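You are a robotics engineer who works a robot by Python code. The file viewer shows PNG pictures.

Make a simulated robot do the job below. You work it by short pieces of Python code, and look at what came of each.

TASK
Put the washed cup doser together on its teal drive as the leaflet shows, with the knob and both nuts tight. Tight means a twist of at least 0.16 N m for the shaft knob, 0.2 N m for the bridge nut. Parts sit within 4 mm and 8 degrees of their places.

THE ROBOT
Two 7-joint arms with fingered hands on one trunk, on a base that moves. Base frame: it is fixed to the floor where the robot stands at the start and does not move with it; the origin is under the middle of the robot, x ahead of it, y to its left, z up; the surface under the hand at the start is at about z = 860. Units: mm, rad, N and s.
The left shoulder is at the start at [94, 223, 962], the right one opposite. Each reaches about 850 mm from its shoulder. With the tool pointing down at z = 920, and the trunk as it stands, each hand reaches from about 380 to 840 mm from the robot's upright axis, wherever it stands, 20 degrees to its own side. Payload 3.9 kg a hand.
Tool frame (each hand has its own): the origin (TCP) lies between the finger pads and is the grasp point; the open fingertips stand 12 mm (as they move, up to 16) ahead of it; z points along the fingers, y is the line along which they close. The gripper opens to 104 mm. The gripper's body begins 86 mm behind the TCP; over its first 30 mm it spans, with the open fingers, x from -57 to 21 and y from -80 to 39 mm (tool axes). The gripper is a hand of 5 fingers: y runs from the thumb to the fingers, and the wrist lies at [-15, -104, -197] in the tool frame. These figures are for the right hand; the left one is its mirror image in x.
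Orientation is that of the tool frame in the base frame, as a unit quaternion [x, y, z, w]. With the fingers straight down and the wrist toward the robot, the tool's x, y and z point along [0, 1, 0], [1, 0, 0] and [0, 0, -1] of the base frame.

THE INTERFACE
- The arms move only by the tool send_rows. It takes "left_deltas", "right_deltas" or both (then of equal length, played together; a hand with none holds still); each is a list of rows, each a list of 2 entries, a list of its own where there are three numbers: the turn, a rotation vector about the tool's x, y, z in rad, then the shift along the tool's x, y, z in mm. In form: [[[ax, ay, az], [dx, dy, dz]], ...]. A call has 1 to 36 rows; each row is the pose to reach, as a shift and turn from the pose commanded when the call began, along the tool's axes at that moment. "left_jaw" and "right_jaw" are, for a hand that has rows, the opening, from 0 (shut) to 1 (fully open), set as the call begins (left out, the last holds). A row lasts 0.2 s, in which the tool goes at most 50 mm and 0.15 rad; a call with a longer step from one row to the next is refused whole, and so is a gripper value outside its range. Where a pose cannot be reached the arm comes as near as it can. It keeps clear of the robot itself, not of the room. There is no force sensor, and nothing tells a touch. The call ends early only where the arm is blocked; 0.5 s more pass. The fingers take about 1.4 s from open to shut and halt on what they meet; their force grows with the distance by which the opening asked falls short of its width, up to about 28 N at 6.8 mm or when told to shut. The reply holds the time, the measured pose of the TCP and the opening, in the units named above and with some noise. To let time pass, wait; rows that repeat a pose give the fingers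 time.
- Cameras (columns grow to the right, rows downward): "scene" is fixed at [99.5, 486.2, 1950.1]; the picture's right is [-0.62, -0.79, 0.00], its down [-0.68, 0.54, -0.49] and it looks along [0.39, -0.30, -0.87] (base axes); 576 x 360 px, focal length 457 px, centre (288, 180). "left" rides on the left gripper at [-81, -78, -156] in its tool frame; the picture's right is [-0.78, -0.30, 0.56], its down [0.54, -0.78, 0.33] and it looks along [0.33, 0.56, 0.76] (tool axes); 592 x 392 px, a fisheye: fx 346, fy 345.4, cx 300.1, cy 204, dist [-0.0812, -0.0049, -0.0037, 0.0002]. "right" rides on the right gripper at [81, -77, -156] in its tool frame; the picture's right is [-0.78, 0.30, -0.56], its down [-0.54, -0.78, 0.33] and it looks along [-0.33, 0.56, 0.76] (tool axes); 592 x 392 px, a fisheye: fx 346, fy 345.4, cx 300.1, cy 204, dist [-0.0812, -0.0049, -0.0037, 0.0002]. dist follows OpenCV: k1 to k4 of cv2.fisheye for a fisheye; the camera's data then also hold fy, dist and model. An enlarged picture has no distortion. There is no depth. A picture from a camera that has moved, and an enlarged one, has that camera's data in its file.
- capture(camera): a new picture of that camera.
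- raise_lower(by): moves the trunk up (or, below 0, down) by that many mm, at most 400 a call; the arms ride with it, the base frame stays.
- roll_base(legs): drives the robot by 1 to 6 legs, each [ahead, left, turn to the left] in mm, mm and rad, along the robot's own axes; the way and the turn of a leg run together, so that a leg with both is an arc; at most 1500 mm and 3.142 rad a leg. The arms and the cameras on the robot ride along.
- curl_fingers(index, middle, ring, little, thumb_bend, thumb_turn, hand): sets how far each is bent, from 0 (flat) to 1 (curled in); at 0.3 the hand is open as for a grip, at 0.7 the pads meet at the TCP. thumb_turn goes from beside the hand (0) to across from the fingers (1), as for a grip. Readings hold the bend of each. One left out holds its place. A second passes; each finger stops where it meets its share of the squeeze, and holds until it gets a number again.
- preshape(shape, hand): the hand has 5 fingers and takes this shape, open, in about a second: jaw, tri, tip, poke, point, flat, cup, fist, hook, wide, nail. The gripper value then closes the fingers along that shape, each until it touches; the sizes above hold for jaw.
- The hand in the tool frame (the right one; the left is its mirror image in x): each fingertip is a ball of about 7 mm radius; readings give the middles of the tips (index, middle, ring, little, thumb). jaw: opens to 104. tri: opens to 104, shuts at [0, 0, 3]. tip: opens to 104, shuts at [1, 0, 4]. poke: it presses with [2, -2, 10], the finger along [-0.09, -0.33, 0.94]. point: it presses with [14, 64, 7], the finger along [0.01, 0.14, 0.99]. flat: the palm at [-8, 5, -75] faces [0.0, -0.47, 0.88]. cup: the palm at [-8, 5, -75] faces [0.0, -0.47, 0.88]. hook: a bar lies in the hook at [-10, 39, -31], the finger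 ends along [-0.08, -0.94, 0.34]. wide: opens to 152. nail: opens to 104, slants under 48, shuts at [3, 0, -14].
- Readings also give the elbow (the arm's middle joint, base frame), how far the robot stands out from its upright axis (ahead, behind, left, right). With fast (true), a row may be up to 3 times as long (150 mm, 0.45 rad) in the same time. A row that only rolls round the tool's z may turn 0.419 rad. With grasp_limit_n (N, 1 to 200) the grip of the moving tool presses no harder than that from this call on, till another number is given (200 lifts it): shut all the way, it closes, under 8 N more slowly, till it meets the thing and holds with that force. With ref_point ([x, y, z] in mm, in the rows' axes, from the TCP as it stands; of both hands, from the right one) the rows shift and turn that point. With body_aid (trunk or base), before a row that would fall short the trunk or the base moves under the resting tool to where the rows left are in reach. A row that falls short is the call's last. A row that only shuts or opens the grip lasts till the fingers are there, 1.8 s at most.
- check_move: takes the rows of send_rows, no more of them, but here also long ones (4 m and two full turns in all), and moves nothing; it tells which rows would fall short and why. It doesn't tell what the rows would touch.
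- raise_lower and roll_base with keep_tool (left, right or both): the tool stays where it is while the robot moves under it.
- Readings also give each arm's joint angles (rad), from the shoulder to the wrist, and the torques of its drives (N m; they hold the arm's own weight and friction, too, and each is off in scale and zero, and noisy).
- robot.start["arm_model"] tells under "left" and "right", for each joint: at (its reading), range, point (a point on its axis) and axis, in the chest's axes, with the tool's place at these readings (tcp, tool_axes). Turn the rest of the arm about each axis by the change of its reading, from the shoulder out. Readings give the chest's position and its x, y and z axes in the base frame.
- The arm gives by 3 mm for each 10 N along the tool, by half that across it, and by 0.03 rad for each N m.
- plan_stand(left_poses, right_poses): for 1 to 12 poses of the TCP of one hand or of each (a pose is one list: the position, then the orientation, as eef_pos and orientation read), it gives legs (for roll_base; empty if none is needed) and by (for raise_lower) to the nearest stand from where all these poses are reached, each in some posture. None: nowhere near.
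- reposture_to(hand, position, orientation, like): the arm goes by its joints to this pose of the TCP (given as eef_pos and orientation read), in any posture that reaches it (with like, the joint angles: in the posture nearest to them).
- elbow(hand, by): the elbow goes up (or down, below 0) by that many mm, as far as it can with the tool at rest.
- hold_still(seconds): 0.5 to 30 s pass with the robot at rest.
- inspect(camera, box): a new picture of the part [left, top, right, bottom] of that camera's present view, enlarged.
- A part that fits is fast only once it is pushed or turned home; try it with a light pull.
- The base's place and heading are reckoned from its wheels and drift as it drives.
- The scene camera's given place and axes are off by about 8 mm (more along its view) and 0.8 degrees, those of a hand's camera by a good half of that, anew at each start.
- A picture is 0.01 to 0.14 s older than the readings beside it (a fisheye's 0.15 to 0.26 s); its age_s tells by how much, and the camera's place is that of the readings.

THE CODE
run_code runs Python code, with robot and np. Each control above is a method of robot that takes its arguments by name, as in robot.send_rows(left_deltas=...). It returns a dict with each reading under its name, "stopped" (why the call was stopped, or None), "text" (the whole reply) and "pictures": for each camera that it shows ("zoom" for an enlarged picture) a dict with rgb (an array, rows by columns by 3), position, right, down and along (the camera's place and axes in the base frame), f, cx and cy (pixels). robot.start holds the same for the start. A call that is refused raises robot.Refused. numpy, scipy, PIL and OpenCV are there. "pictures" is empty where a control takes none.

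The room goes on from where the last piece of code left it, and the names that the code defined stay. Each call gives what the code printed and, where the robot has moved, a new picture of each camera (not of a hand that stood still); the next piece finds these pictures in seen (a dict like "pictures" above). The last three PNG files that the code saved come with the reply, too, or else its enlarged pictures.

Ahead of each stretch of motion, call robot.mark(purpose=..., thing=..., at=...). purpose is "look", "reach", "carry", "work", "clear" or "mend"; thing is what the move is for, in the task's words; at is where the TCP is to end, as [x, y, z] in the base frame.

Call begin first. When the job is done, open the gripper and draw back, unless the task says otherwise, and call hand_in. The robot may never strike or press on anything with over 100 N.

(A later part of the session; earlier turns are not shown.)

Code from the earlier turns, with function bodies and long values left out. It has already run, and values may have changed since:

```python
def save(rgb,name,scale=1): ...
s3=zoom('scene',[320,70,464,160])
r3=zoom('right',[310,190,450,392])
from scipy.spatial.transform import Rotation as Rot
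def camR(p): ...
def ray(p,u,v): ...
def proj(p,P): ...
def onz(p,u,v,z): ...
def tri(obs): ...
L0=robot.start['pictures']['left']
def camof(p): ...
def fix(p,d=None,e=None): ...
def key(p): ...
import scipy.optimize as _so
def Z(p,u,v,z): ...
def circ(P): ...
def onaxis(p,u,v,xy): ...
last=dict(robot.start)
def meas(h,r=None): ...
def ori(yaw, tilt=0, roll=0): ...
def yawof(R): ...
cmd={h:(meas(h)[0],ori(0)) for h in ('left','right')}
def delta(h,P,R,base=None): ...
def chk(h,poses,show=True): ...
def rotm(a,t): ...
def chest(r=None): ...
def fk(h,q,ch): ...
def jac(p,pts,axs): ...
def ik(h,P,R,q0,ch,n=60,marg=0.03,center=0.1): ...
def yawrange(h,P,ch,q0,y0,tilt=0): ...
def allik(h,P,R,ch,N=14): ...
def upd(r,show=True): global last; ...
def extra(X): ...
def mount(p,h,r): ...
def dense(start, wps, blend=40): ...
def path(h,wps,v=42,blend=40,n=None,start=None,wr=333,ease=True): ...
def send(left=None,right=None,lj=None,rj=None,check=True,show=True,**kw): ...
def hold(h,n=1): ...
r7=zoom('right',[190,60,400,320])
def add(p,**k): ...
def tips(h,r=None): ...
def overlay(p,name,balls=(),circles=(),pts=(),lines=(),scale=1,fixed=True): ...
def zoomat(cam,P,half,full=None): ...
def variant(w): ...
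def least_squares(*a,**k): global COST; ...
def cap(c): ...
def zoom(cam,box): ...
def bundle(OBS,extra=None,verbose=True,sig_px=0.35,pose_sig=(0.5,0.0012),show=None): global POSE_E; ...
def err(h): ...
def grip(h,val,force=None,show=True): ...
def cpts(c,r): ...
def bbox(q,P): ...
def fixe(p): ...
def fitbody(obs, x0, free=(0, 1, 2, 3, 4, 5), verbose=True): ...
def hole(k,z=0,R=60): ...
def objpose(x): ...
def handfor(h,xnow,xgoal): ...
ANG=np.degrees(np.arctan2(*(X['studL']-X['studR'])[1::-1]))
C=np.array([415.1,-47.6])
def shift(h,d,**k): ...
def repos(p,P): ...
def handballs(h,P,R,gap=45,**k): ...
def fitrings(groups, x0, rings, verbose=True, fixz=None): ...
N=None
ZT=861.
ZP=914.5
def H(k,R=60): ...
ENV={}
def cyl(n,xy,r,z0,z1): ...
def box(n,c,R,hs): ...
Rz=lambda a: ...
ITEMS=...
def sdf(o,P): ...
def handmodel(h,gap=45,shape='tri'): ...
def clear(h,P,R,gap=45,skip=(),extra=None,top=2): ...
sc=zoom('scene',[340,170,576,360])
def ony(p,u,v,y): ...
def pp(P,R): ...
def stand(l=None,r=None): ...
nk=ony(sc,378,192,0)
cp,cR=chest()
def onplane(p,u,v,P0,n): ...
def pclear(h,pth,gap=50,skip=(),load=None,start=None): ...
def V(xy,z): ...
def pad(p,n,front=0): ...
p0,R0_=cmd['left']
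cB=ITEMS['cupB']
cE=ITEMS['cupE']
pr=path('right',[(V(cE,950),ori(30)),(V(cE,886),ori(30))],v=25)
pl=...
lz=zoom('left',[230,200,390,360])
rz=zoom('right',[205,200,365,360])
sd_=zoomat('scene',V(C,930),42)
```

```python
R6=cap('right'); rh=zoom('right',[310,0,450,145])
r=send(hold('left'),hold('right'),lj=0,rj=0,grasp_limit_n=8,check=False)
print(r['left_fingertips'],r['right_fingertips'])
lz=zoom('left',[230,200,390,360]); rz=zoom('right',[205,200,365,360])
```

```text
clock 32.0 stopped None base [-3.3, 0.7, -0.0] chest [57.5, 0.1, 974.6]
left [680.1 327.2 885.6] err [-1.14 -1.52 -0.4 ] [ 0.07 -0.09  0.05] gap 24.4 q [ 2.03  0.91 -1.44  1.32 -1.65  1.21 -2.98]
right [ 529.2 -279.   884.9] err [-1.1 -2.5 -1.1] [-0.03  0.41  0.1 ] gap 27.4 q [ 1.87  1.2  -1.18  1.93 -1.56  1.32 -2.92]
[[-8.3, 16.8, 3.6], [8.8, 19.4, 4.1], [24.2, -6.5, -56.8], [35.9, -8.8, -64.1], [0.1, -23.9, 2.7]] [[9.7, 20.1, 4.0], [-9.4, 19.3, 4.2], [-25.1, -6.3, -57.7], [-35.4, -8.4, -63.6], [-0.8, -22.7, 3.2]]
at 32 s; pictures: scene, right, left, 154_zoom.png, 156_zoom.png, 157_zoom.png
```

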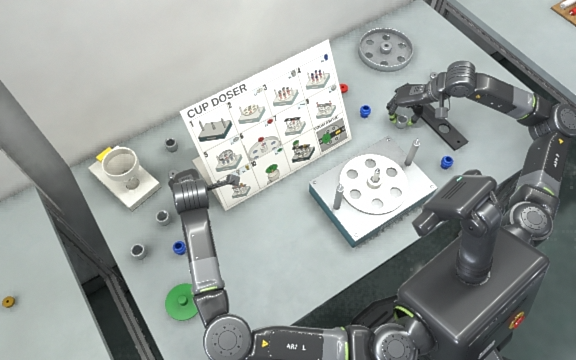

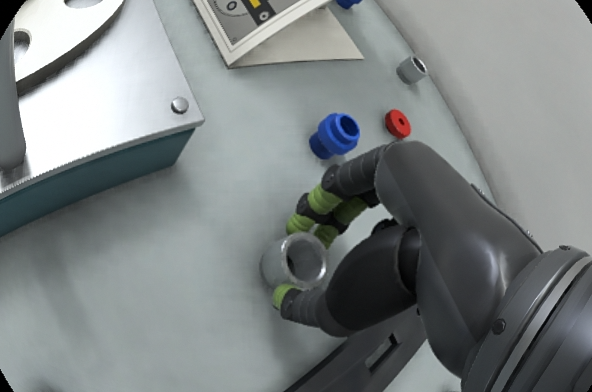

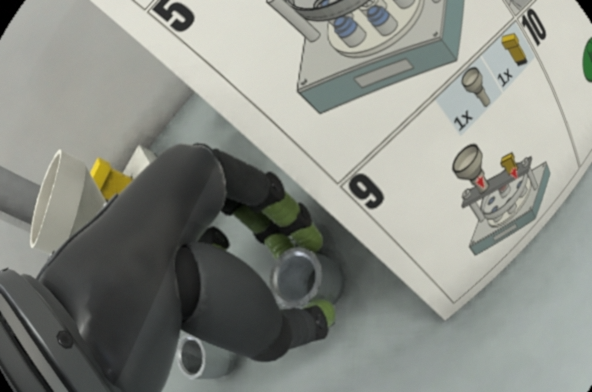

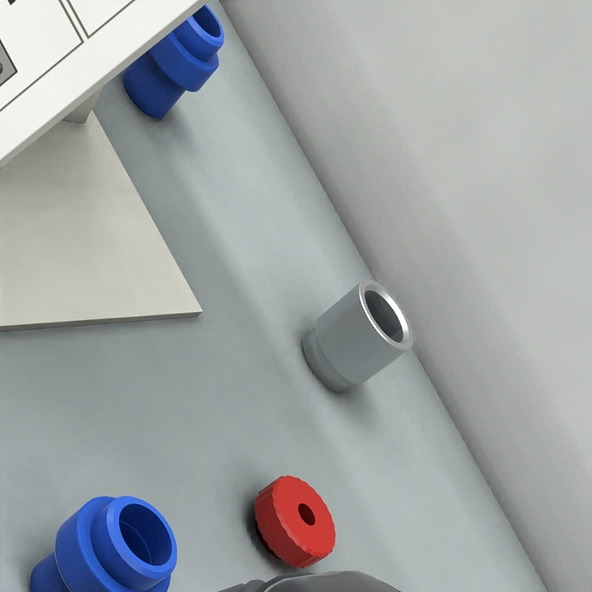

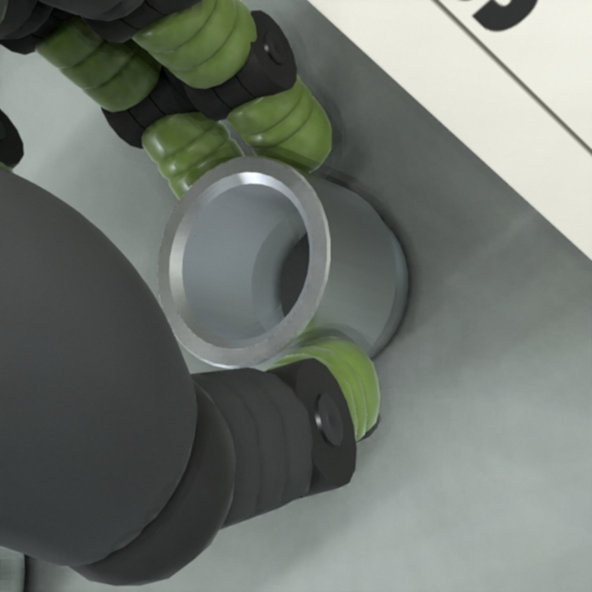

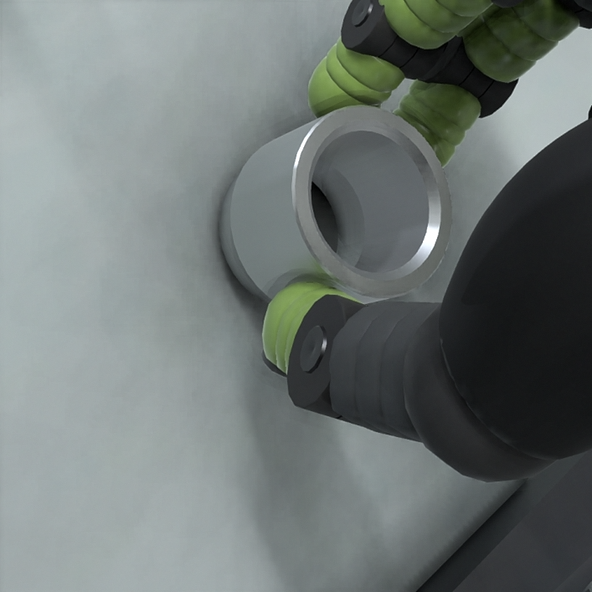

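```python
print('hidden',Z(rh,150,88,ZT),'strut',Z(rh,75,122,ZT+3),Z(rh,88,121,ZT+3),'foot',Z(rh,202,313,ZT+3),'wall',Z(rh,222,0,ZT),Z(rh,547,592,ZT),'cupF',tri([(fix(rh),386,314),(fix(r7),444,183)]),'red',tri([(fix(rh),306,514),(fix(r3),187,71),(fix(s3),92,70)]))
def cupobs(p,top,ch=None,sh=None,b=None):
    o=[(p,(0,0,0),16.5,top)]
    if ch: o.append((p,(0,0,0.3),13.9,ch))
    if sh: o.append((p,(0,0,-22.5),16.5,sh))
    if b: o.append((p,(0,0,-29.5),14.5,b))
    return o
def inhand(p,x):
    P,R=objpose(x); return p['Rt'].inv().apply(P-p['tcp']),p['Rt'].inv().apply(R.apply([0,0,1]))
xl,_=fitbody(cupobs(lz,[159,330,156,368],[169,313,170,349],[N,406,N,N],[N,409,N,N]),[*cB,891,0,0,0],free=range(5)); print(inhand(lz,xl))
xr,_=fitbody(cupobs(rz,[292,451,107,298],[307,440,130,281],[229,N,N,N],[221,N,N,N]),[*cE,891,0,0,0],free=range(5)); print(inhand(rz,xr))
xl,_=fitbody(cupobs(lz,[159,330,156,368],[169,313,170,349],[N,406,N,N],[N,409,N,N]),[*cB,891,0,0,0],free=range(3)); print(inhand(lz,xl))
xr,_=fitbody(cupobs(rz,[292,451,107,298],[307,440,130,281],[229,N,N,N],[221,N,N,N]),[*cE,891,0,0,0],free=range(3)); print(inhand(rz,xr))
ENV.pop('cupB');ENV.pop('cupE')
print('k2 right',[(y,clear('right',V(H(2),940),ori(y),43,skip=('disc','drive'))[0]) for y in range(20,101,10)])
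print('k3 left',[(y,clear('left',V(H(3),940),ori(y),43,skip=('disc','drive'))[0]) for y in range(-100,-29,10)])
for y in (50,60,70): chk('right',[((480,-200,1075),ori(40)),(V(H(2),1075),ori(y)),(V(H(2),940),ori(y))])
for y in (-60,-70): chk('left',[((560,300,1075),ori(-20)),(V(H(3),1075),ori(y)),(V(H(3),940),ori(y))])
```

```text
hidden [831.66 -45.99 861.  ] strut [757.92 -66.67 864.  ] [766.57 -66.09 864.  ] foot [ 765.06 -149.79  864.  ] wall [949.98   9.89 861.  ] [ 915.98 -323.53  861.  ] cupF (array([ 840.75, -179.46,  890.83]), [1.98, 1.98]) red (array([ 734.97, -234.07,  871.9 ]), [2.39, 1.38, 1.08])
fit [676.83 329.31 892.21  -0.01   2.13   0.  ] res [[-0.7, -0.3, -0.6, -0.5], [0.5, 0.9, 0.7, 0.5], [0.0, -4.1, 0.0, 0.0], [0.0, 2.2, 0.0, 0.0]]
(array([ 1.95, -2.78, -6.86]), array([ 0.01,  0.04, -1.  ]))
fit [ 528.32 -280.2   888.55   -2.81    1.81    0.  ] res [[0.3, -0.2, 2.9, -0.3], [-0.3, 0.2, -6.6, 0.6], [-0.0, 0.0, 0.0, 0.0], [0.1, 0.0, 0.0, 0.0]]
(array([-0.14, -1.18, -2.79]), array([ 0.03,  0.05, -1.  ]))
fit [677.02 329.42 891.74   0.     0.     0.  ] res [[-1.1, 1.4, -0.9, -0.4], [0.3, 2.4, 0.5, 0.7], [0.0, -5.7, 0.0, 0.0], [0.0, -0.4, 0.0, 0.0]]
(array([ 2.11, -2.63, -6.38]), array([ 0., -0., -1.]))
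fit [ 528.53 -280.2   888.35    0.      0.      0.  ] res [[0.8, -0.8, 1.1, 0.0], [0.2, -0.2, -8.1, 1.0], [0.0, 0.0, 0.0, 0.0], [-0.1, 0.0, 0.0, 0.0]]
(array([-0.25, -0.99, -2.59]), array([ 0.  , -0.01, -1.  ]))
k2 right [(20, (-5.0, 'shaft')), (30, (-4.3, 'shaft')), (40, (0.2, 'shaft')), (50, (4.4, 'shaft')), (60, (8.5, 'shaft')), (70, (12.5, 'shaft')), (80, (16.1, 'shaft')), (90, (20.5, 'shaft')), (100, (17.4, 'hub'))]
k3 left [(-100, (20.6, 'shaft')), (-90, (16.2, 'shaft')), (-80, (12.6, 'shaft')), (-70, (8.6, 'shaft')), (-60, (4.5, 'shaft')), (-50, (0.3, 'shaft')), (-40, (-4.2, 'shaft')), (-30, (-5.0, 'shaft'))]
every row is in reach
right fingertips at the last pose, as now bent (base frame): [[370.0, 6.0, 937.0], [383.0, -6.0, 937.0], [379.0, -36.0, 999.0], [387.0, -44.0, 1005.0], [350.0, -31.0, 938.0]]
every row is in reach
right fingertips at the last pose, as now bent (base frame): [[366.0, 7.0, 937.0], [381.0, -3.0, 937.0], [382.0, -33.0, 999.0], [391.0, -40.0, 1005.0], [353.0, -34.0, 938.0]]
every row is in reach
right fingertips at the last pose, as now bent (base frame): [[362.0, 7.0, 937.0], [379.0, 0.0, 937.0], [385.0, -30.0, 999.0], [395.0, -34.0, 1005.0], [357.0, -35.0, 938.0]]
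every row is in reach
left fingertips at the last pose, as now bent (base frame): [[362.0, -92.0, 936.0], [378.0, -85.0, 936.0], [379.0, -55.0, 998.0], [388.0, -48.0, 1004.0], [349.0, -53.0, 937.0]]
every row is in reach
left fingertips at the last pose, as now bent (base frame): [[358.0, -92.0, 936.0], [376.0, -88.0, 936.0], [382.0, -58.0, 998.0], [392.0, -53.0, 1004.0], [353.0, -52.0, 937.0]]
at 32 s; pictures: scene
```

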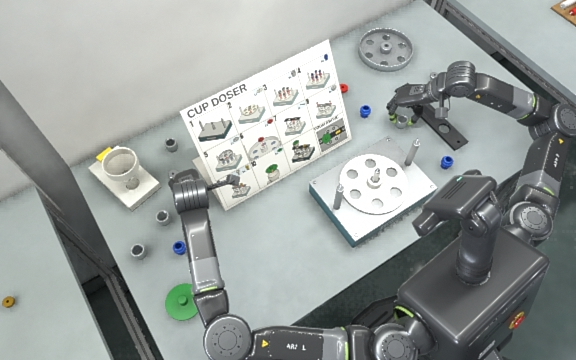

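```python
ENV['wall']=('box',np.array([935+50,0,1200.]),Rz(-5.1),np.array([50,1500,1200.]))
HELD={}
def sethold(h,p,obs,xy,ztop):
    x,_=fitbody(obs,[*xy,ztop,0,0,0],free=(0,1,3,4)); HELD[h]=inhand(p,x); print(h,'held',HELD[h])
sethold('left',lz,cupobs(lz,[159,330,156,368],[169,313,170,349],[N,N,N,N],[N,409,N,N]),cB,891)
sethold('right',rz,cupobs(rz,[292,451,107,298],[307,440,N,281],[229,N,N,N],[221,N,N,N]),cE,891)
def loadc(h,hgt=30):
    return np.array([[*(HELD[h][0]+[0,0,d]),16.5] for d in (10,hgt-13)])
def over(h,xy,ztop,yaw):
    R=ori(yaw); return V(xy,ztop)-R.apply(HELD[h][0]),R
ZC=944.8 # cup top when seated
g=over('right',H(2),ZC+14,65)
pr=path('right',[(cmd['right'][0]+[0,0,70],cmd['right'][1]),((500,-240,1062),ori(38)),(V(g[0],1062),ori(65)),g],blend=[30,50,35])
pclear('right',pr,33,skip=('table','disc'),load=loadc('right'))
pl=path('left',[(cmd['left'][0]+[0,0,50],cmd['left'][1]),((570,335,1010),ori(-25)),((480,200,1060),ori(-55))],blend=[25,80],n=len(pr))
pclear('left',pl,33,skip=('table',),load=loadc('left'))
```

```text
fit [677.53 329.85 891.    -1.16  -0.13   0.  ] res [[-0.4, -0.7, -0.6, -0.7], [0.8, 0.6, 0.9, 0.5], [0.0, 0.0, 0.0, 0.0], [0.0, -0.2, 0.0, 0.0]]
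left held (array([ 2.65, -2.25, -5.65]), array([ 0.02, -0.01, -1.  ]))
fit [ 526.89 -279.58  891.     -2.1     1.13    0.  ] res [[-0.1, 1.7, -0.4, -0.2], [-0.5, 2.0, 0.0, 0.5], [-1.1, 0.0, 0.0, 0.0], [-1.0, 0.0, 0.0, 0.0]]
right held (array([ 1.12, -2.12, -5.23]), array([ 0.02,  0.03, -1.  ]))
right 16 rows, clear [(10.8, 'drive', 15), (17.7, 'shaft', 15), (24.5, 'hub', 15), (28.2, 'studR', 8)]
left 16 rows, clear [(20.6, 'leaf', 3), (63.2, 'cupC', 0), (72.9, 'funnel', 0), (96.8, 'b1', 4)]
at 32 s; pictures: none, as the robot has not moved
```

```python
robot.mark(purpose='carry',thing='grey cups',at=g[0].tolist())
r=send(pl,pr)
BOX={'left':[230,200,390,360],'right':[205,200,365,360]}
def look(h,k,zt=922.5,rh_=16,other=True,hgt=30):
    z=zoom(h,BOX[h]); top=z['tcp']+z['Rt'].apply(HELD[h][0])
    overlay(z,'a.png',circles=[(top,16.5,(0,255,255)),(V(H(k),zt),rh_)])
    print('held top',top,'hole',H(k),'diff',top[:2]-H(k))
    o=None
    if other:
        oh='left' if h=='right' else 'right'
        if other=='scene': oh='scene'
        o=zoomat(oh,V(H(k),zt+15),30 if oh!='scene' else 28); overlay(o,'b.png',circles=[(top,16.5,(0,255,255)),(V(H(k),zt),rh_)])
    return z,o
z,o=look('right',2)
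```

```text
left hand would fall short: row 4, 5, 6, 7, 8, 9, 10, 11, 12, 13, 14, 15, 16 (row 4: joint 7 at its end (1 is at the shoulder); short by 16.0 mm and 0.035 rad; another posture of the arm reaches the last pose; with body_aid the robot looks for a place from which the rows are in reach)
left fingertips at the last pose, as now bent (base frame): [[482.0, 181.0, 1056.0], [498.0, 189.0, 1056.0], [497.0, 220.0, 1118.0], [505.0, 227.0, 1124.0], [467.0, 219.0, 1057.0]]
right fingertips at the last pose, as now bent (base frame): [[366.0, 9.0, 951.0], [382.0, 0.0, 950.0], [386.0, -30.0, 1012.0], [395.0, -36.0, 1018.0], [357.0, -33.0, 952.0]]
Traceback (most recent call last):
  File "code59", line 3, in <module>
    r=send(pl,pr)
  File "code26", line 47, in send
    if 'fall short' in t: print(t); raise Exception('not sent')
                                    ^^^^^^^^^^^^^^^^^^^^^^^^^^^
Exception: not sent
at 32 s; pictures: scene
```

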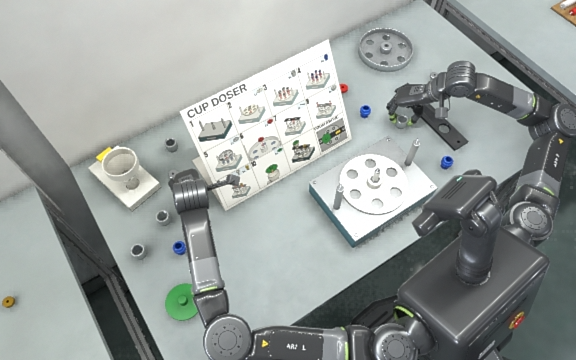

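```python
pl=path('left',[(cmd['left'][0]+[0,0,50],cmd['left'][1]),((560,335,1010),ori(-8)),((455,190,1060),ori(-25))],blend=[25,80],n=len(pr))
pclear('left',pl,33,skip=('table',),load=loadc('left'))
r=send(pl,pr)
BOX={'left':[230,200,390,360],'right':[205,200,365,360]}
def look(h,k,zt=922.5,rh_=16,other=True,hgt=30):
    z=zoom(h,BOX[h]); top=z['tcp']+z['Rt'].apply(HELD[h][0])
    overlay(z,'a.png',circles=[(top,16.5,(0,255,255)),(V(H(k),zt),rh_)])
    print('held top',top,'hole',H(k),'diff',top[:2]-H(k))
    o=None
    if other:
        oh='left' if h=='right' else 'right'
        if other=='scene': oh='scene'
        o=zoomat(oh,V(H(k),zt+15),30 if oh!='scene' else 28); overlay(o,'b.png',circles=[(top,16.5,(0,255,255)),(V(H(k),zt),rh_)])
    return z,o
z,o=look('right',2)
```

```text
left 16 rows, clear [(21.4, 'leaf', 2), (63.3, 'cupC', 0), (72.9, 'funnel', 0), (95.6, 'b1', 4)]
clock 35.6 stopped None base [-3.3, 0.7, -0.0] chest [57.8, 0.6, 971.7]
left [ 456.2  189.9 1060.6] err [ 1.2 -0.1  0.6] [ 0.  0. -0.] gap 24.7 q [ 2.48  0.93 -1.28  1.89 -1.33  1.64 -2.51]
right [365.8 -13.6 954.5] err [-1.99 -1.75  0.93] [-0.2   0.16  0.29] gap 26.4 q [ 2.13  0.61 -1.11  2.19 -1.36  1.36 -2.58]
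held top [363.74 -15.41 959.7 ] hole [365.87 -13.3 ] diff [-2.13 -2.11]
at 36 s; pictures: scene, right, left, a.png, b.png
```

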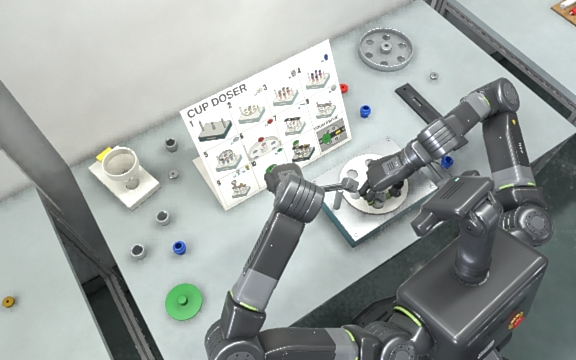

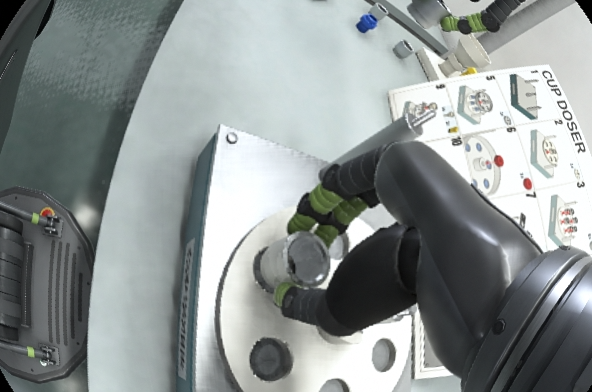

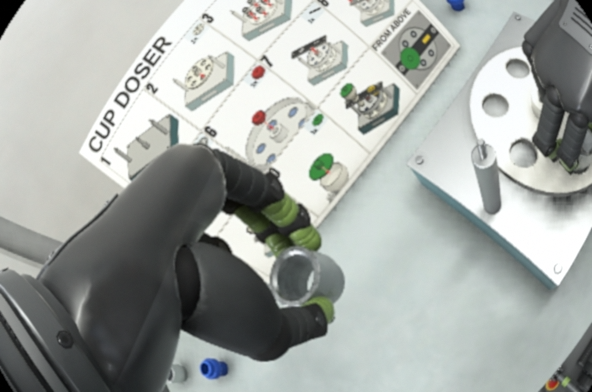

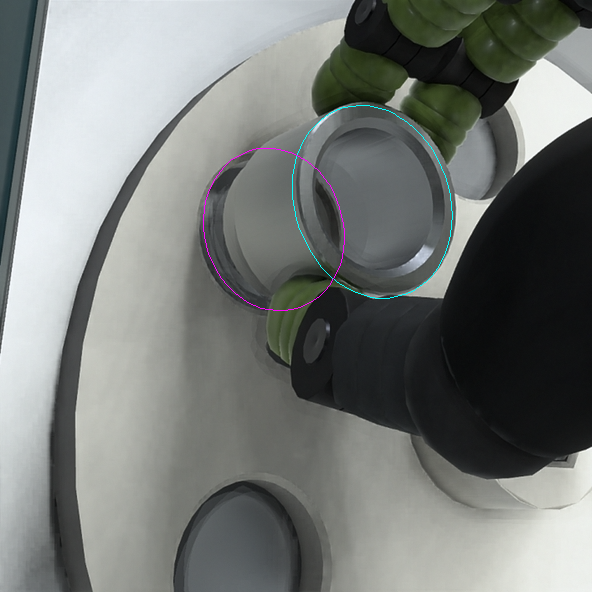

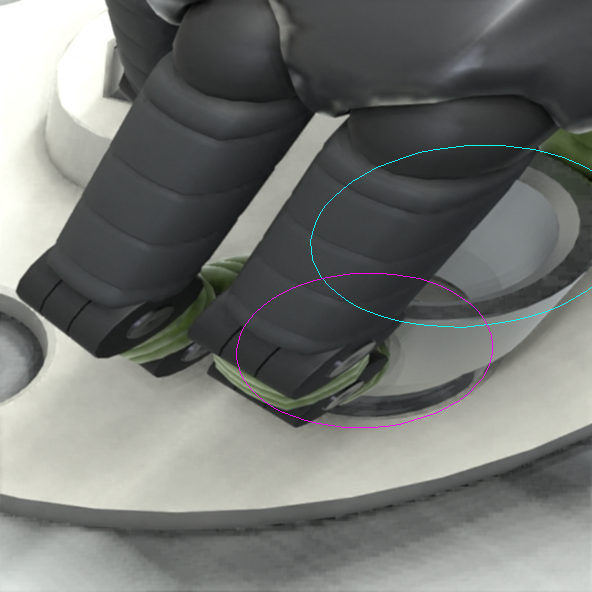

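```python
def dfit(p,hs,free=(0,1),z=922.5,r_=16):
    x,_=fitbody([(p,hole(k),r_,b) for k,b in hs.items()],[*C,z,0,0,ANG-60],free=free); return x
def hpos(x,k): return x[:2]+60*np.array([np.cos(np.radians(x[5]+60*k)),np.sin(np.radians(x[5]+60*k))])
hs={2:[197,N,147,N],3:[174,331,473,N],1:[N,525,N,199]}
xd=dfit(z,hs); print(hpos(xd,2)); xd3=dfit(z,hs,free=(0,1,2,5)); print(hpos(xd3,2))
top=z['tcp']+z['Rt'].apply(HELD['right'][0])
ob=cupobs(z,[293,457,101,296],[308,446,126,281],[233,N,N,N],[224,N,N,N])
xc,_=fitbody(ob,[*top,0,0,0],free=(0,1,3,4)); xc3,_=fitbody(ob,[*top,0,0,0],free=range(5))
print(dfit(o,{2:[N,488,N,424],1:[N,57,N,N]}))
```

```text
fit [413.78 -47.88 922.5    0.     0.    25.13] res [[0.1, 0.0, 1.9, 0.0], [-2.2, 1.6, -2.9, 0.0], [0.0, 0.2, 0.0, 0.7]]
[364.56 -13.58]
fit [413.38 -47.92 923.32   0.     0.    25.37] res [[-0.5, 0.0, 1.9, 0.0], [-1.8, 2.7, -1.3, 0.0], [0.0, 0.4, 0.0, -0.2]]
[364.02 -13.82]
fit [364.28 -15.21 959.7   -1.66  -1.79   0.  ] res [[0.4, -0.7, 4.6, 0.7], [0.1, -0.6, -6.6, -0.5], [-0.6, 0.0, 0.0, 0.0], [1.4, 0.0, 0.0, 0.0]]
fit [363.75 -15.3  960.53  -0.64  -1.82   0.  ] res [[0.2, -0.2, 3.0, 0.8], [0.1, -0.1, -8.0, -0.5], [-1.0, 0.0, 0.0, 0.0], [0.9, 0.0, 0.0, 0.0]]
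fit [415.73 -48.19 922.5    0.     0.    25.13] res [[0.0, 2.0, 0.0, -0.2], [0.0, -12.0, 0.0, 0.0]]
[415.73 -48.19 922.5    0.     0.    25.13]
at 36 s; pictures: none, as the robot has not moved
```

```python
def insert(h,dxy,dz,v=6,R=None,**k):
    p0,R0_=cmd[h]; R=R or R0_
    w1=(p0+[dxy[0],dxy[1],-2],R); w2=(p0+[dxy[0],dxy[1],-dz],R)
    robot.mark(purpose='carry',thing=k.pop('thing','grey cup'),at=w2[0].tolist())
    return send(**{h:[w1]+path(h,[w2],v=v,start=w1)},**k)
r=insert('right',(-0.2,2.2),16)
z,o=look('right',2)
```

```text
clock 37.0 stopped None base [-3.3, 0.7, -0.0] chest [57.3, 0.8, 972.7]
left [ 456.4  190.  1060.4] err [1.4 0.  0.4] [ 0.  0. -0.] gap 24.7 q [ 2.47  0.93 -1.28  1.89 -1.33  1.64 -2.51]
right [365.6 -12.6 942. ] err [-1.99 -2.95  4.43] [0.14 0.09 0.18] gap 27.5 q [ 2.12  0.62 -1.15  2.21 -1.4   1.33 -2.57]
held top [363.78 -13.68 947.39] hole [365.87 -13.3 ] diff [-2.09 -0.39]
at 37 s; pictures: scene, right, a.png, b.png
```

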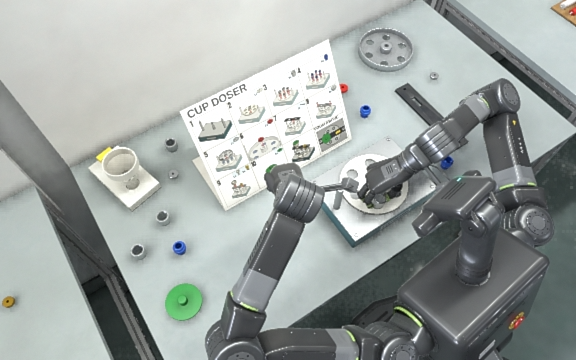

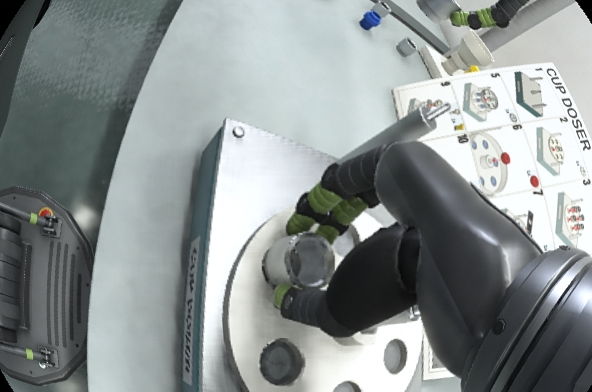

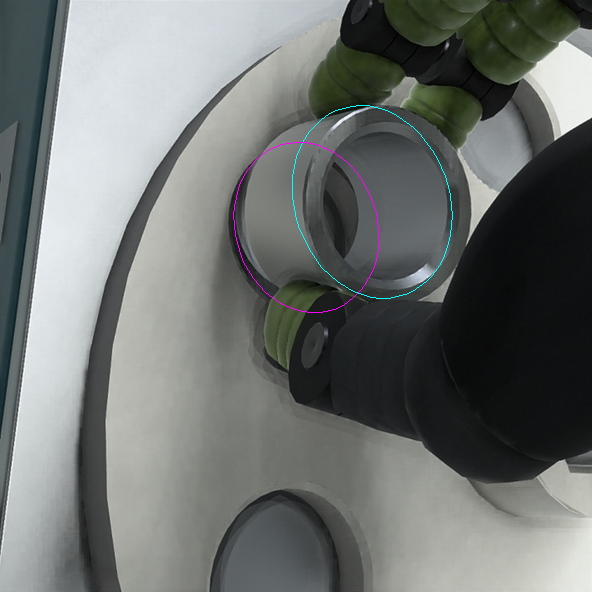

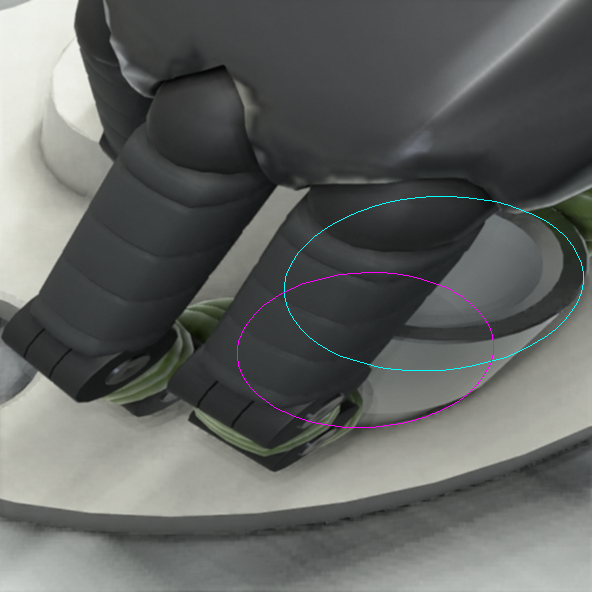

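```python
z2=zoom('right',[250,222,340,312]); o2=zoomat('left',V(H(2),935),24); s2_=zoomat('scene',V(H(2),935),18)
```

```text
at 37 s; pictures: 179_zoom.png, 181_zoom.png, 183_zoom.png
```

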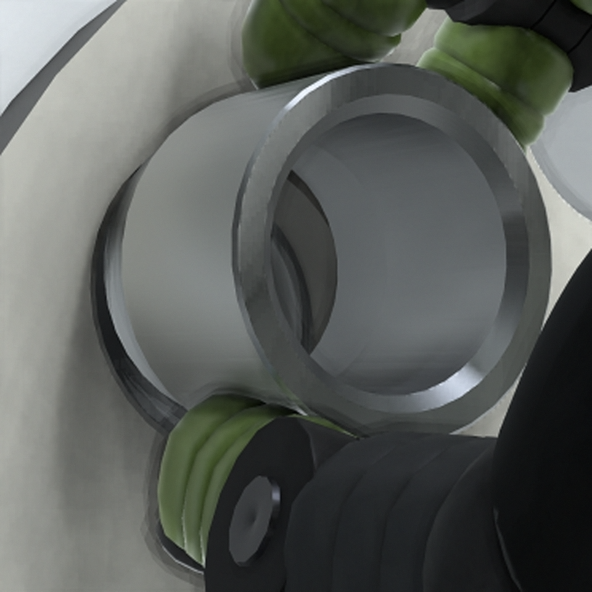

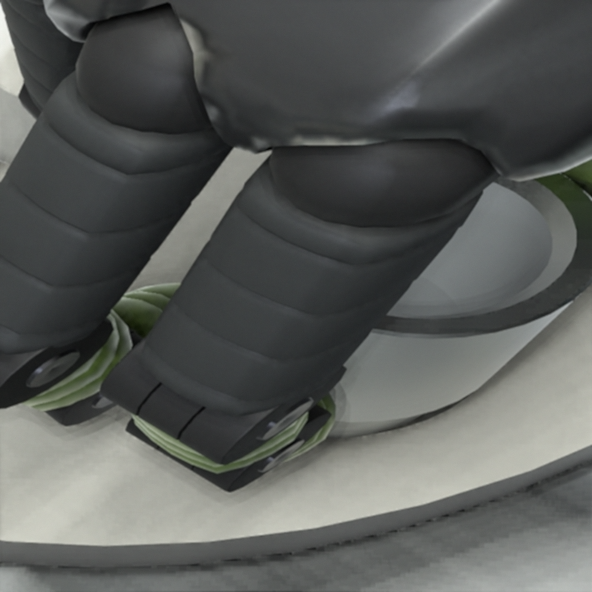

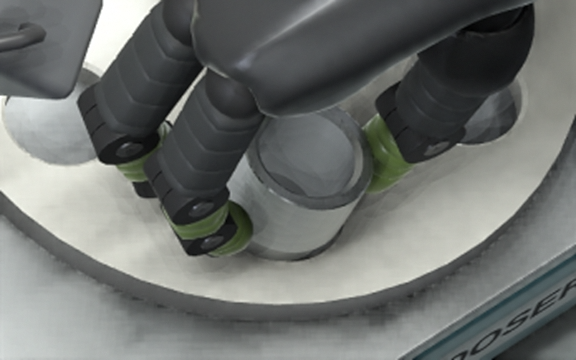

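```python
def ringres(q,P,pts):
    uv=proj(q,P); pts=np.array(pts,float); a=uv[:-1]; d=uv[1:]-a; c=uv[:-1].mean(0); out=[]
    for x in pts:
        t=np.clip(((x-a)*d).sum(1)/(d*d).sum(1),0,1); f=a+d*t[:,None]; e=np.linalg.norm(f-x,axis=1); i=e.argmin()
        out.append(e[i]*np.sign(np.linalg.norm(x-c)-np.linalg.norm(f[i]-c)))
    return np.array(out)
def fitbody(obs,x0,free=(0,1,2,3,4,5),verbose=True):
    x0=np.array(x0,float); free=list(free); Q=[fixe(o[0]) for o in obs]
    def res(y,parts=False):
        x=x0.copy(); x[free]=y; R=objpose(x)[1]; out=[]
        for q,(p,c,r_,b) in zip(Q,obs):
            if isinstance(b[0],(tuple,list,np.ndarray)): out.append(ringres(q,x[:3]+R.apply(cpts(c,r_)),b)); continue
            b=np.array([np.nan if t is None else t for t in b],float)
            m=bbox(q,x[:3]+R.apply(cpts(c,r_))) if r_>0 else proj(q,x[:3]+R.apply(c))
            out.append(np.nan_to_num(m-b))
        return out if parts else np.concatenate(out)
    s=_so.least_squares(res,x0[free],loss='soft_l1',f_scale=2,diff_step=None)
    x=x0.copy(); x[free]=s.x
    if verbose: print('fit',x,'res',[np.round(a).astype(int).tolist() for a in res(s.x,True)])
    return x,objpose(x)[1]
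hl=[(z2,(0,0,0),16,[(92,275),(105,215),(138,168),(110,380),(160,435),(275,228),(300,262),(313,305)])]
xh,_=fitbody(hl,[*H(2),922.5,0,0,0],free=(0,1)); xh3,_=fitbody(hl,[*H(2),922.5,0,0,0],free=(0,1,2))
oc=[(z2,(0,0,-0.5),16.5,[(232,250),(280,118),(260,355)]),(z2,(0,0,0),16.0,[(385,63),(500,115),(551,270),(500,400)]),(z2,(0,0,0),13.8,[(266,240),(385,94),(530,260),(400,412)]),(z2,(0,0,-22),16.5,[(121,255),(150,160),(215,105),(140,350),(170,400)]),(z2,(0,0,-29),14.5,[(104,265),(125,350),(115,220)]),(z2,(0,0,-30),12.4,[(337,255),(292,172),(312,350),(322,205)])]
xc,Rc=fitbody(oc,[364,-13,952.5,0,0,0],free=range(5)); print('bottom',xc[:3]+Rc.apply([0,0,-30]))
xc,Rc=fitbody(oc,[364,-13,952.5,0,0,0],free=(0,1,3,4)); print('bottom',xc[:3]+Rc.apply([0,0,-30]))
oo=[(o2,(0,0,0),16.2,[(380,331),(470,334),(540,317),(580,290)]),(o2,(0,0,0),13.8,[(385,315),(470,316),(545,290),(577,230),(540,185)]),(s2_,(0,0,0),16.3,[247,371,N,209])]
xc2,Rc=fitbody(oo,[364,-13,952.5,0,0,0],free=(0,1))
xc2,Rc=fitbody(oo+oc,[364,-13,952.5,0,0,0],free=range(5)); print('bottom',xc2[:3]+Rc.apply([0,0,-30]))
```

```text
fit [364.32 -14.49 922.5    0.     0.     0.  ] res [[-5, -2, 1, -1, -5, -54, -52, -51]]
fit [385.34  -6.21 881.63   0.     0.     0.  ] res [[-9, 1, 16, -3, 4, -6, -1, 2]]
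fit [362.97 -15.83 953.39   7.77  -1.98   0.  ] res [[3, -2, 2], [5, 5, 1, 1], [0, -1, -1, -2], [-2, -1, -1, -2, 1], [1, 0, -2], [-1, -2, -7, 1]]
bottom [364.01 -11.77 923.68]
fit [363.53 -15.63 952.5    7.9   -1.93   0.  ] res [[4, -2, 3], [6, 7, 3, 3], [0, 0, 1, -2], [-1, 0, 0, -1, 2], [2, 1, -2], [-1, -2, -5, 1]]
bottom [364.54 -11.51 922.8 ]
fit [364.86 -15.1  952.5    0.     0.     0.  ] res [[-7, -1, 4, 3], [-7, -2, 3, -4, -14], [-5, 3, 0, 0]]
fit [364.34 -15.39 951.33   8.32  -1.67   0.  ] res [[0, 0, 1, -2], [-2, -2, -2, -1, 0], [-2, 2, 0, 1], [5, 0, 3], [8, 9, 5, 4], [1, 2, 3, -1], [0, 1, 0, 0, 4], [2, 2, -2], [0, -2, -3, 1]]
bottom [365.21 -11.05 921.66]
at 37 s; pictures: none, as the robot has not moved
```

```python
xn=np.array([363.7,-15.6+1.2,952.3-3.5,8,-1.8,0])
w=handfor('right',xn,[364.3,-14.5,954.5,0,0,0])
robot.mark(purpose='mend',thing='grey cup',at=w[0].tolist())
r=send(right=path('right',[w],n=3)+[w])
z2=zoom('right',[250,222,340,312]); o2=zoomat('left',V(H(2),935),28); s2_=zoomat('scene',V(H(2),935),18)
```

```text
clock 38.0 stopped None base [-3.3, 0.7, -0.0] chest [57.9, 1.0, 972.5]
left [ 456.7  190.9 1060.4] err [1.7 0.9 0.4] [ 0.  0. -0.] gap 24.7 q [ 2.47  0.93 -1.28  1.89 -1.33  1.64 -2.51]
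right [367.  -12.6 942.9] err [-0.83 -1.23  0.3 ] [-0.15  0.14  0.21] gap 27.0 q [ 2.18  0.53 -1.18  2.12 -1.34  1.45 -2.58]
at 38 s; pictures: scene, right, 186_zoom.png, 188_zoom.png, 190_zoom.png
```

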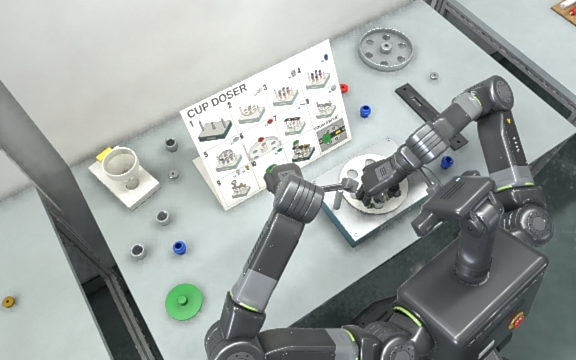

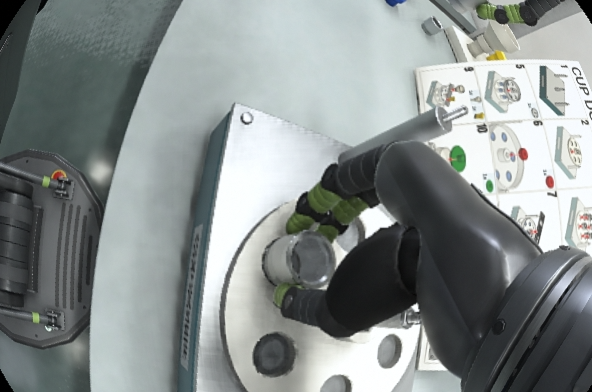

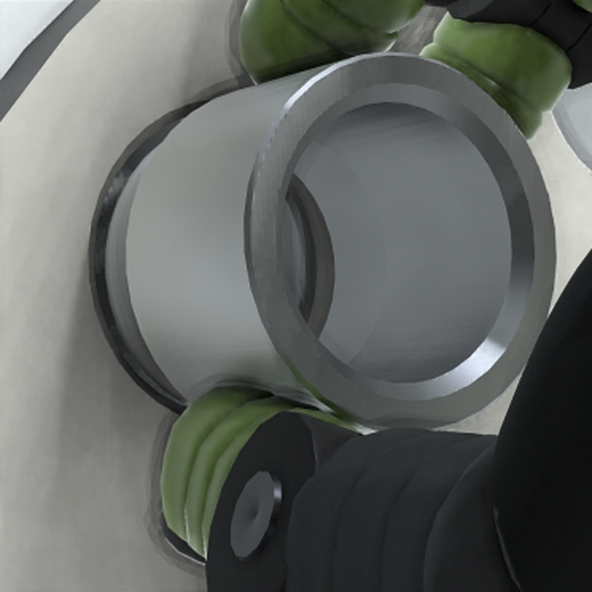

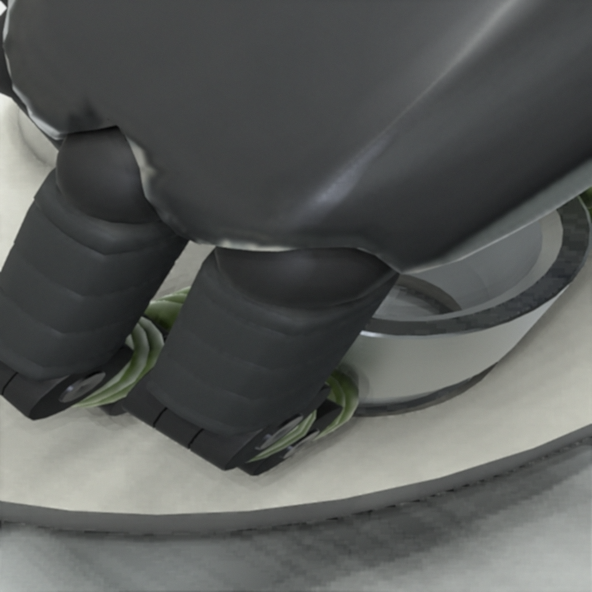

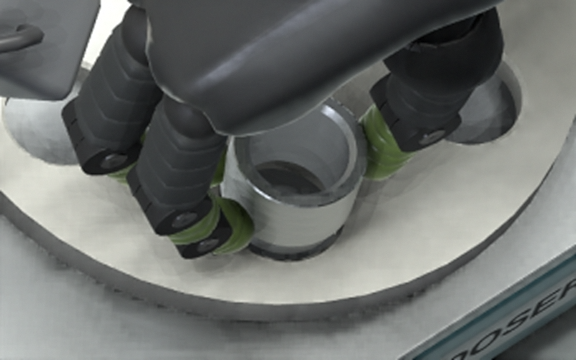

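```python
xh,_=fitbody([(z2,(0,0,0),16,[(89,255),(105,190),(150,128),(200,100),(105,335),(140,385),(180,413)])],[*H(2),922.5,0,0,0],free=(0,1))
oc=[(z2,(0,0,-0.5),16.5,[(244,220),(270,130),(265,330)]),(z2,(0,0,0),16.3,[(390,53),(500,100),(556,255),(510,385)]),(z2,(0,0,0),13.8,[(279,220),(385,83),(535,250),(410,398)]),(z2,(0,0,-22),16.5,[(126,250),(150,160),(200,112),(145,340),(180,395)]),(z2,(0,0,-29),14.5,[(106,260),(130,345),(125,180)]),(z2,(0,0,-30),12.4,[(335,260),(293,176),(315,345)])]
xc,Rc=fitbody(oc,[364,-13,954,0,0,0],free=range(5)); print('bottom',xc[:3]+Rc.apply([0,0,-30]))
oo=[(o2,(0,0,0),16.2,[(362,333),(430,335),(510,316),(570,280),(590,230)]),(o2,(0,0,0),13.8,[(372,318),(440,316),(520,292),(561,240)])]
xc2,Rc=fitbody(oo+oc,[364,-13,952.5,0,0,0],free=range(5)); print('bottom',xc2[:3]+Rc.apply([0,0,-30]))
```

```text
fit [366.41 -14.65 922.5    0.     0.     0.  ] res [[1, -2, -1, 3, 1, 0, 0]]
fit [365.83 -14.47 954.62  -2.06   1.54   0.  ] res [[4, 1, 5], [0, 4, 1, 0], [-1, -1, 1, -1], [-2, -2, -5, -2, 0], [1, -2, 3], [-1, -4, -2]]
bottom [365.02 -15.55 924.65]
fit [366.68 -14.36 953.28  -2.2    1.71   0.  ] res [[2, -1, -2, 1, 0], [0, -4, -2, -2], [5, 2, 7], [2, 6, 3, 2], [0, 0, 3, 0], [0, 0, -3, -1, 1], [3, -1, 5], [0, -3, -2]]
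bottom [365.79 -15.51 923.31]
at 38 s; pictures: none, as the robot has not moved
```

```python
r=insert('right',(0.6,0.5),8.5,v=3)
z2=zoom('right',[250,222,340,312]); s2_=zoomat('scene',V(H(2),935),18)
```

```text
clock 39.2 stopped None base [-3.3, 0.7, -0.0] chest [57.6, 1.0, 972.6]
left [ 456.7  190.9 1060.2] err [1.7 0.9 0.2] [ 0.  0. -0.] gap 22.6 q [ 2.47  0.94 -1.28  1.89 -1.33  1.64 -2.51]
right [366.4  -9.8 938.2] err [-2.03  1.07  4.1 ] [ 0.3   0.02 -0.13] gap 24.3 q [ 2.17  0.53 -1.19  2.14 -1.36  1.44 -2.57]
at 39 s; pictures: scene, right, 194_zoom.png, 196_zoom.png
```

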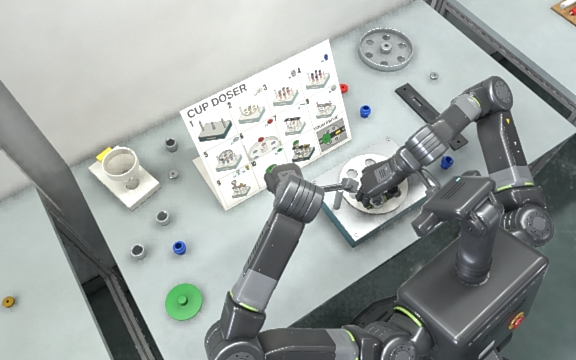

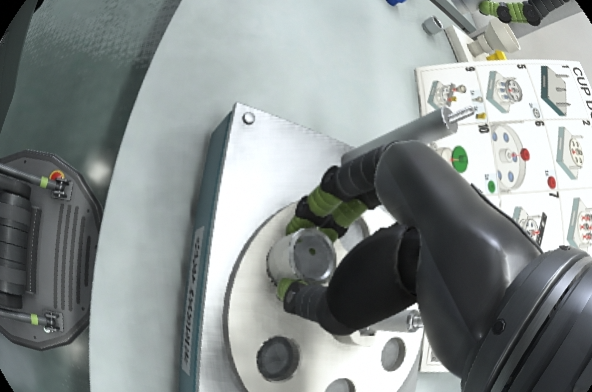

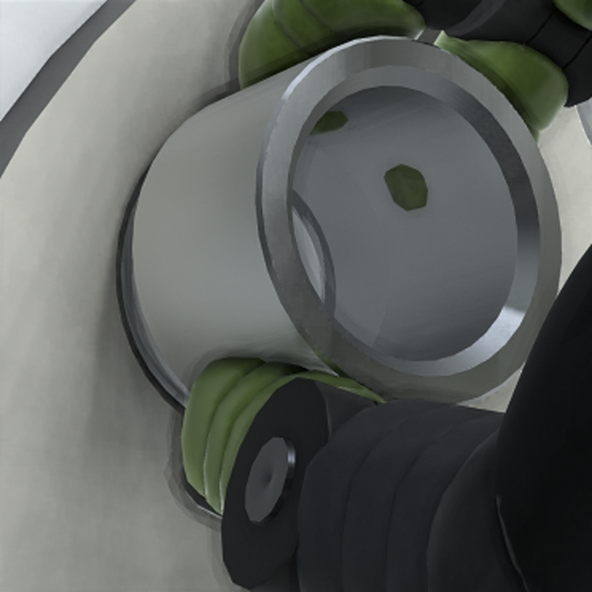

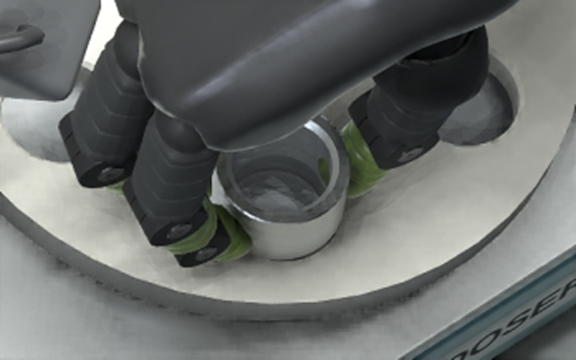

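```python
xh,_=fitbody([(z2,(0,0,0),16,[(116,270),(135,195),(130,345),(175,405)])],[*H(2),922.5,0,0,0],free=(0,1))
oc=[(z2,(0,0,-0.5),16.5,[(257,205),(290,90),(275,305)]),(z2,(0,0,0),16.3,[(390,36),(510,90),(561,235),(510,360)]),(z2,(0,0,0),13.8,[(292,195),(395,66),(541,230),(420,375)]),(z2,(0,0,-22),16.5,[(132,255),(160,160),(210,108),(150,335),(185,395)]),(z2,(0,0,-30),12.4,[(335,280),(295,192),(320,230)])]
xc,Rc=fitbody(oc,[364,-13,950,0,0,0],free=range(5)); print('bottom',xc[:3]+Rc.apply([0,0,-30]))
oo=[(s2_,(0,0,0),16.3,[216,349,N,222]),(s2_,(0,0,-22),16.5,[N,N,N,258])]
xc2,Rc=fitbody(oo+oc,[364,-13,950,0,0,0],free=range(5)); print('bottom',xc2[:3]+Rc.apply([0,0,-30]))
print(last['right_fingertips'],last['left_fingertips'],z2['given']-z2['position'],tips('right'))
```

```text
fit [366.25 -12.37 922.5    0.     0.     0.  ] res [[1, -2, 1, -2]]
fit [365.98  -9.13 949.67  -7.78   2.79   0.  ] res [[3, -1, 12], [2, 10, 0, -15], [-2, -1, 1, 0], [-1, -6, 0, -1, 2], [-2, 0, -2]]
bottom [364.53 -13.19 919.98]
fit [366.37  -9.06 949.1   -7.75   2.85   0.  ] res [[1, 2, 0, 4], [0, 0, 0, 4], [4, 0, 12], [3, 10, 1, -14], [-2, 0, 2, 0], [-1, -5, 0, 0, 3], [-2, 0, -2]]
bottom [364.88 -13.1  919.41]
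[[9.0, 16.3, 3.2], [-9.2, 15.9, 3.2], [-26.5, -3.8, -65.9], [-37.3, -5.1, -70.7], [0.3, -19.1, 2.7]] [[-8.0, 12.7, 3.0], [8.0, 18.2, 4.0], [25.8, -5.0, -65.4], [36.4, -4.7, -70.2], [-1.1, -18.0, 2.2]] [ 0.07 -0.22  0.  ] [[ 365.03    8.19  932.58]
 [ 381.35    0.14  933.14]
 [ 390.9   -15.58 1004.73]
 [ 400.29  -20.67 1009.96]
 [ 357.98  -27.16  938.09]]
at 39 s; pictures: none, as the robot has not moved
```

```python
robot.mark(purpose='clear',thing='grey cup',at=(cmd['right'][0]+[0,-1,4]).tolist())
r=send(right=shift('right',[0,-1,4],n=2)+[(cmd['right'][0]+[0,-1,4],cmd['right'][1])],rj=0.44)
z2=zoom('right',[250,222,340,312]); s2_=zoomat('scene',V(H(2),935),18); lz=zoom('left',BOX['left'])
```

```text
clock 40.3 stopped None base [-3.3, 0.7, -0.0] chest [57.5, 0.9, 972.6]
left [ 456.6  190.8 1060.6] err [1.6 0.8 0.6] [ 0.  0. -0.] gap 22.6 q [ 2.47  0.93 -1.28  1.89 -1.33  1.64 -2.51]
right [367.3 -11.7 941.2] err [-1.13  0.17  3.1 ] [ 0.05 -0.03  0.11] gap 42.3 q [ 2.17  0.53 -1.19  2.13 -1.35  1.45 -2.58]
at 40 s; pictures: scene, right, 200_zoom.png, 202_zoom.png, 203_zoom.png
```

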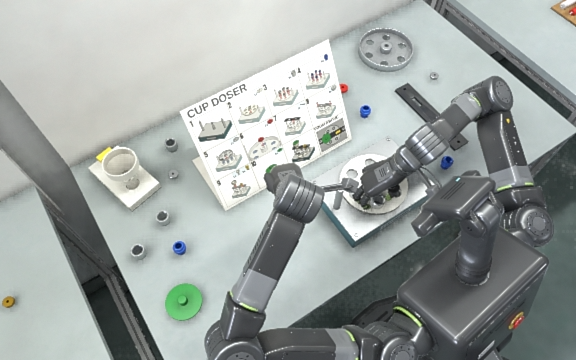

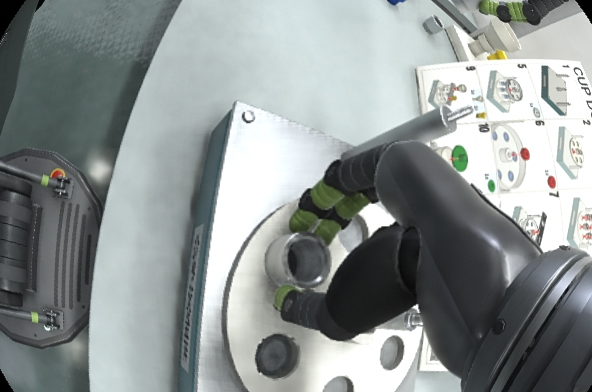

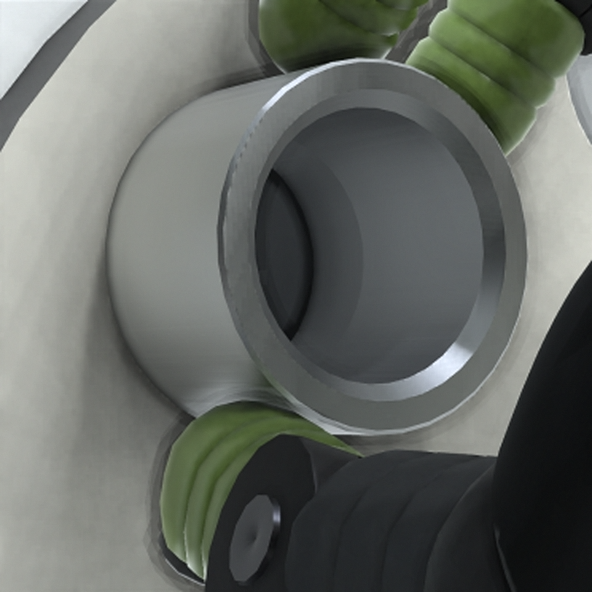

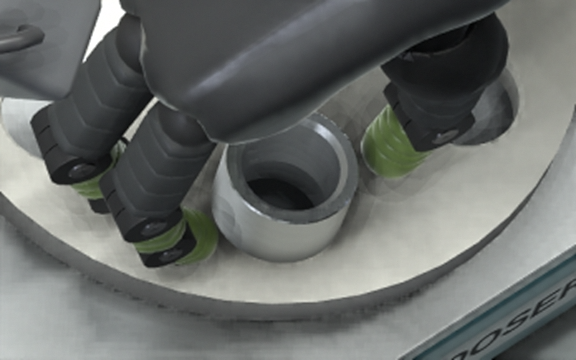

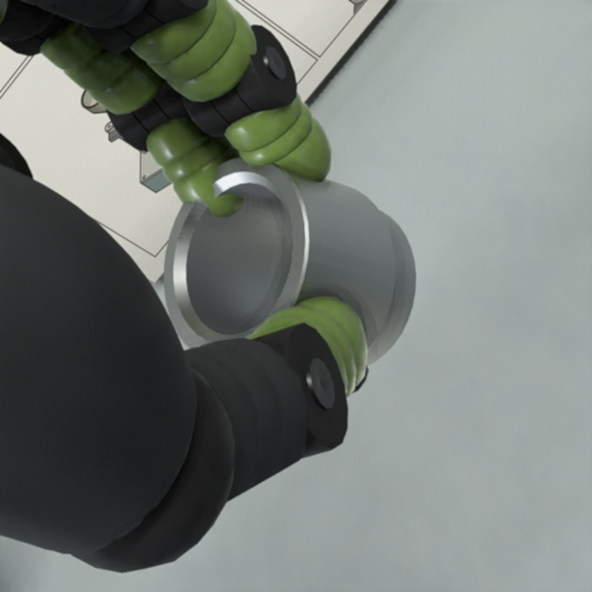

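```python
cyl('c2',H(2),16.5,ZP,945)
p0,R0_=cmd['right']
PARKR=((523,-272,1040),ori(32))
pr=path('right',[(p0+[-3,3,120],ori(62)),((470,-170,1075),ori(42)),PARKR],blend=[30,60])
pclear('right',pr,43,skip=('c2','disc','drive'))
g=(V(H(3),970),ori(-65))
pl=path('left',[((400,60,1075),ori(-42)),(V(g[0],1062),ori(-65)),g],blend=[60,35])
pclear('left',pl,30,skip=('disc','drive'),load=loadc('left'))
pl=hold('left',8)+pl
def armgap(pl,pr,gl=40,gr=40):
    n=max(len(pl),len(pr)); m=(1e9,0)
    for i,(a,b) in enumerate(zip(pad(pl,n),pad(pr,n))):
        ca,ra_=handballs('left',*a,gl); cb,rb_=handballs('right',*b,gr)
        d=(np.linalg.norm(ca[:,None]-cb[None],axis=2)-ra_[:,None]-rb_[None]).min(); m=min(m,(round(d),i))
    print('hands apart',m,n); return m[0]
armgap(pl,pr)
```

```text
right 13 rows, clear [(18.2, 'shaft', 0), (33.8, 'hub', 0), (35.7, 'studR', 7), (37.5, 'postL', 0)]
left 12 rows, clear [(17.8, 'studL', 4), (25.0, 'hub', 11), (26.0, 'c2', 11), (26.2, 'shaft', 11)]
hands apart (131, 3) 20
at 40 s; pictures: none, as the robot has not moved
```

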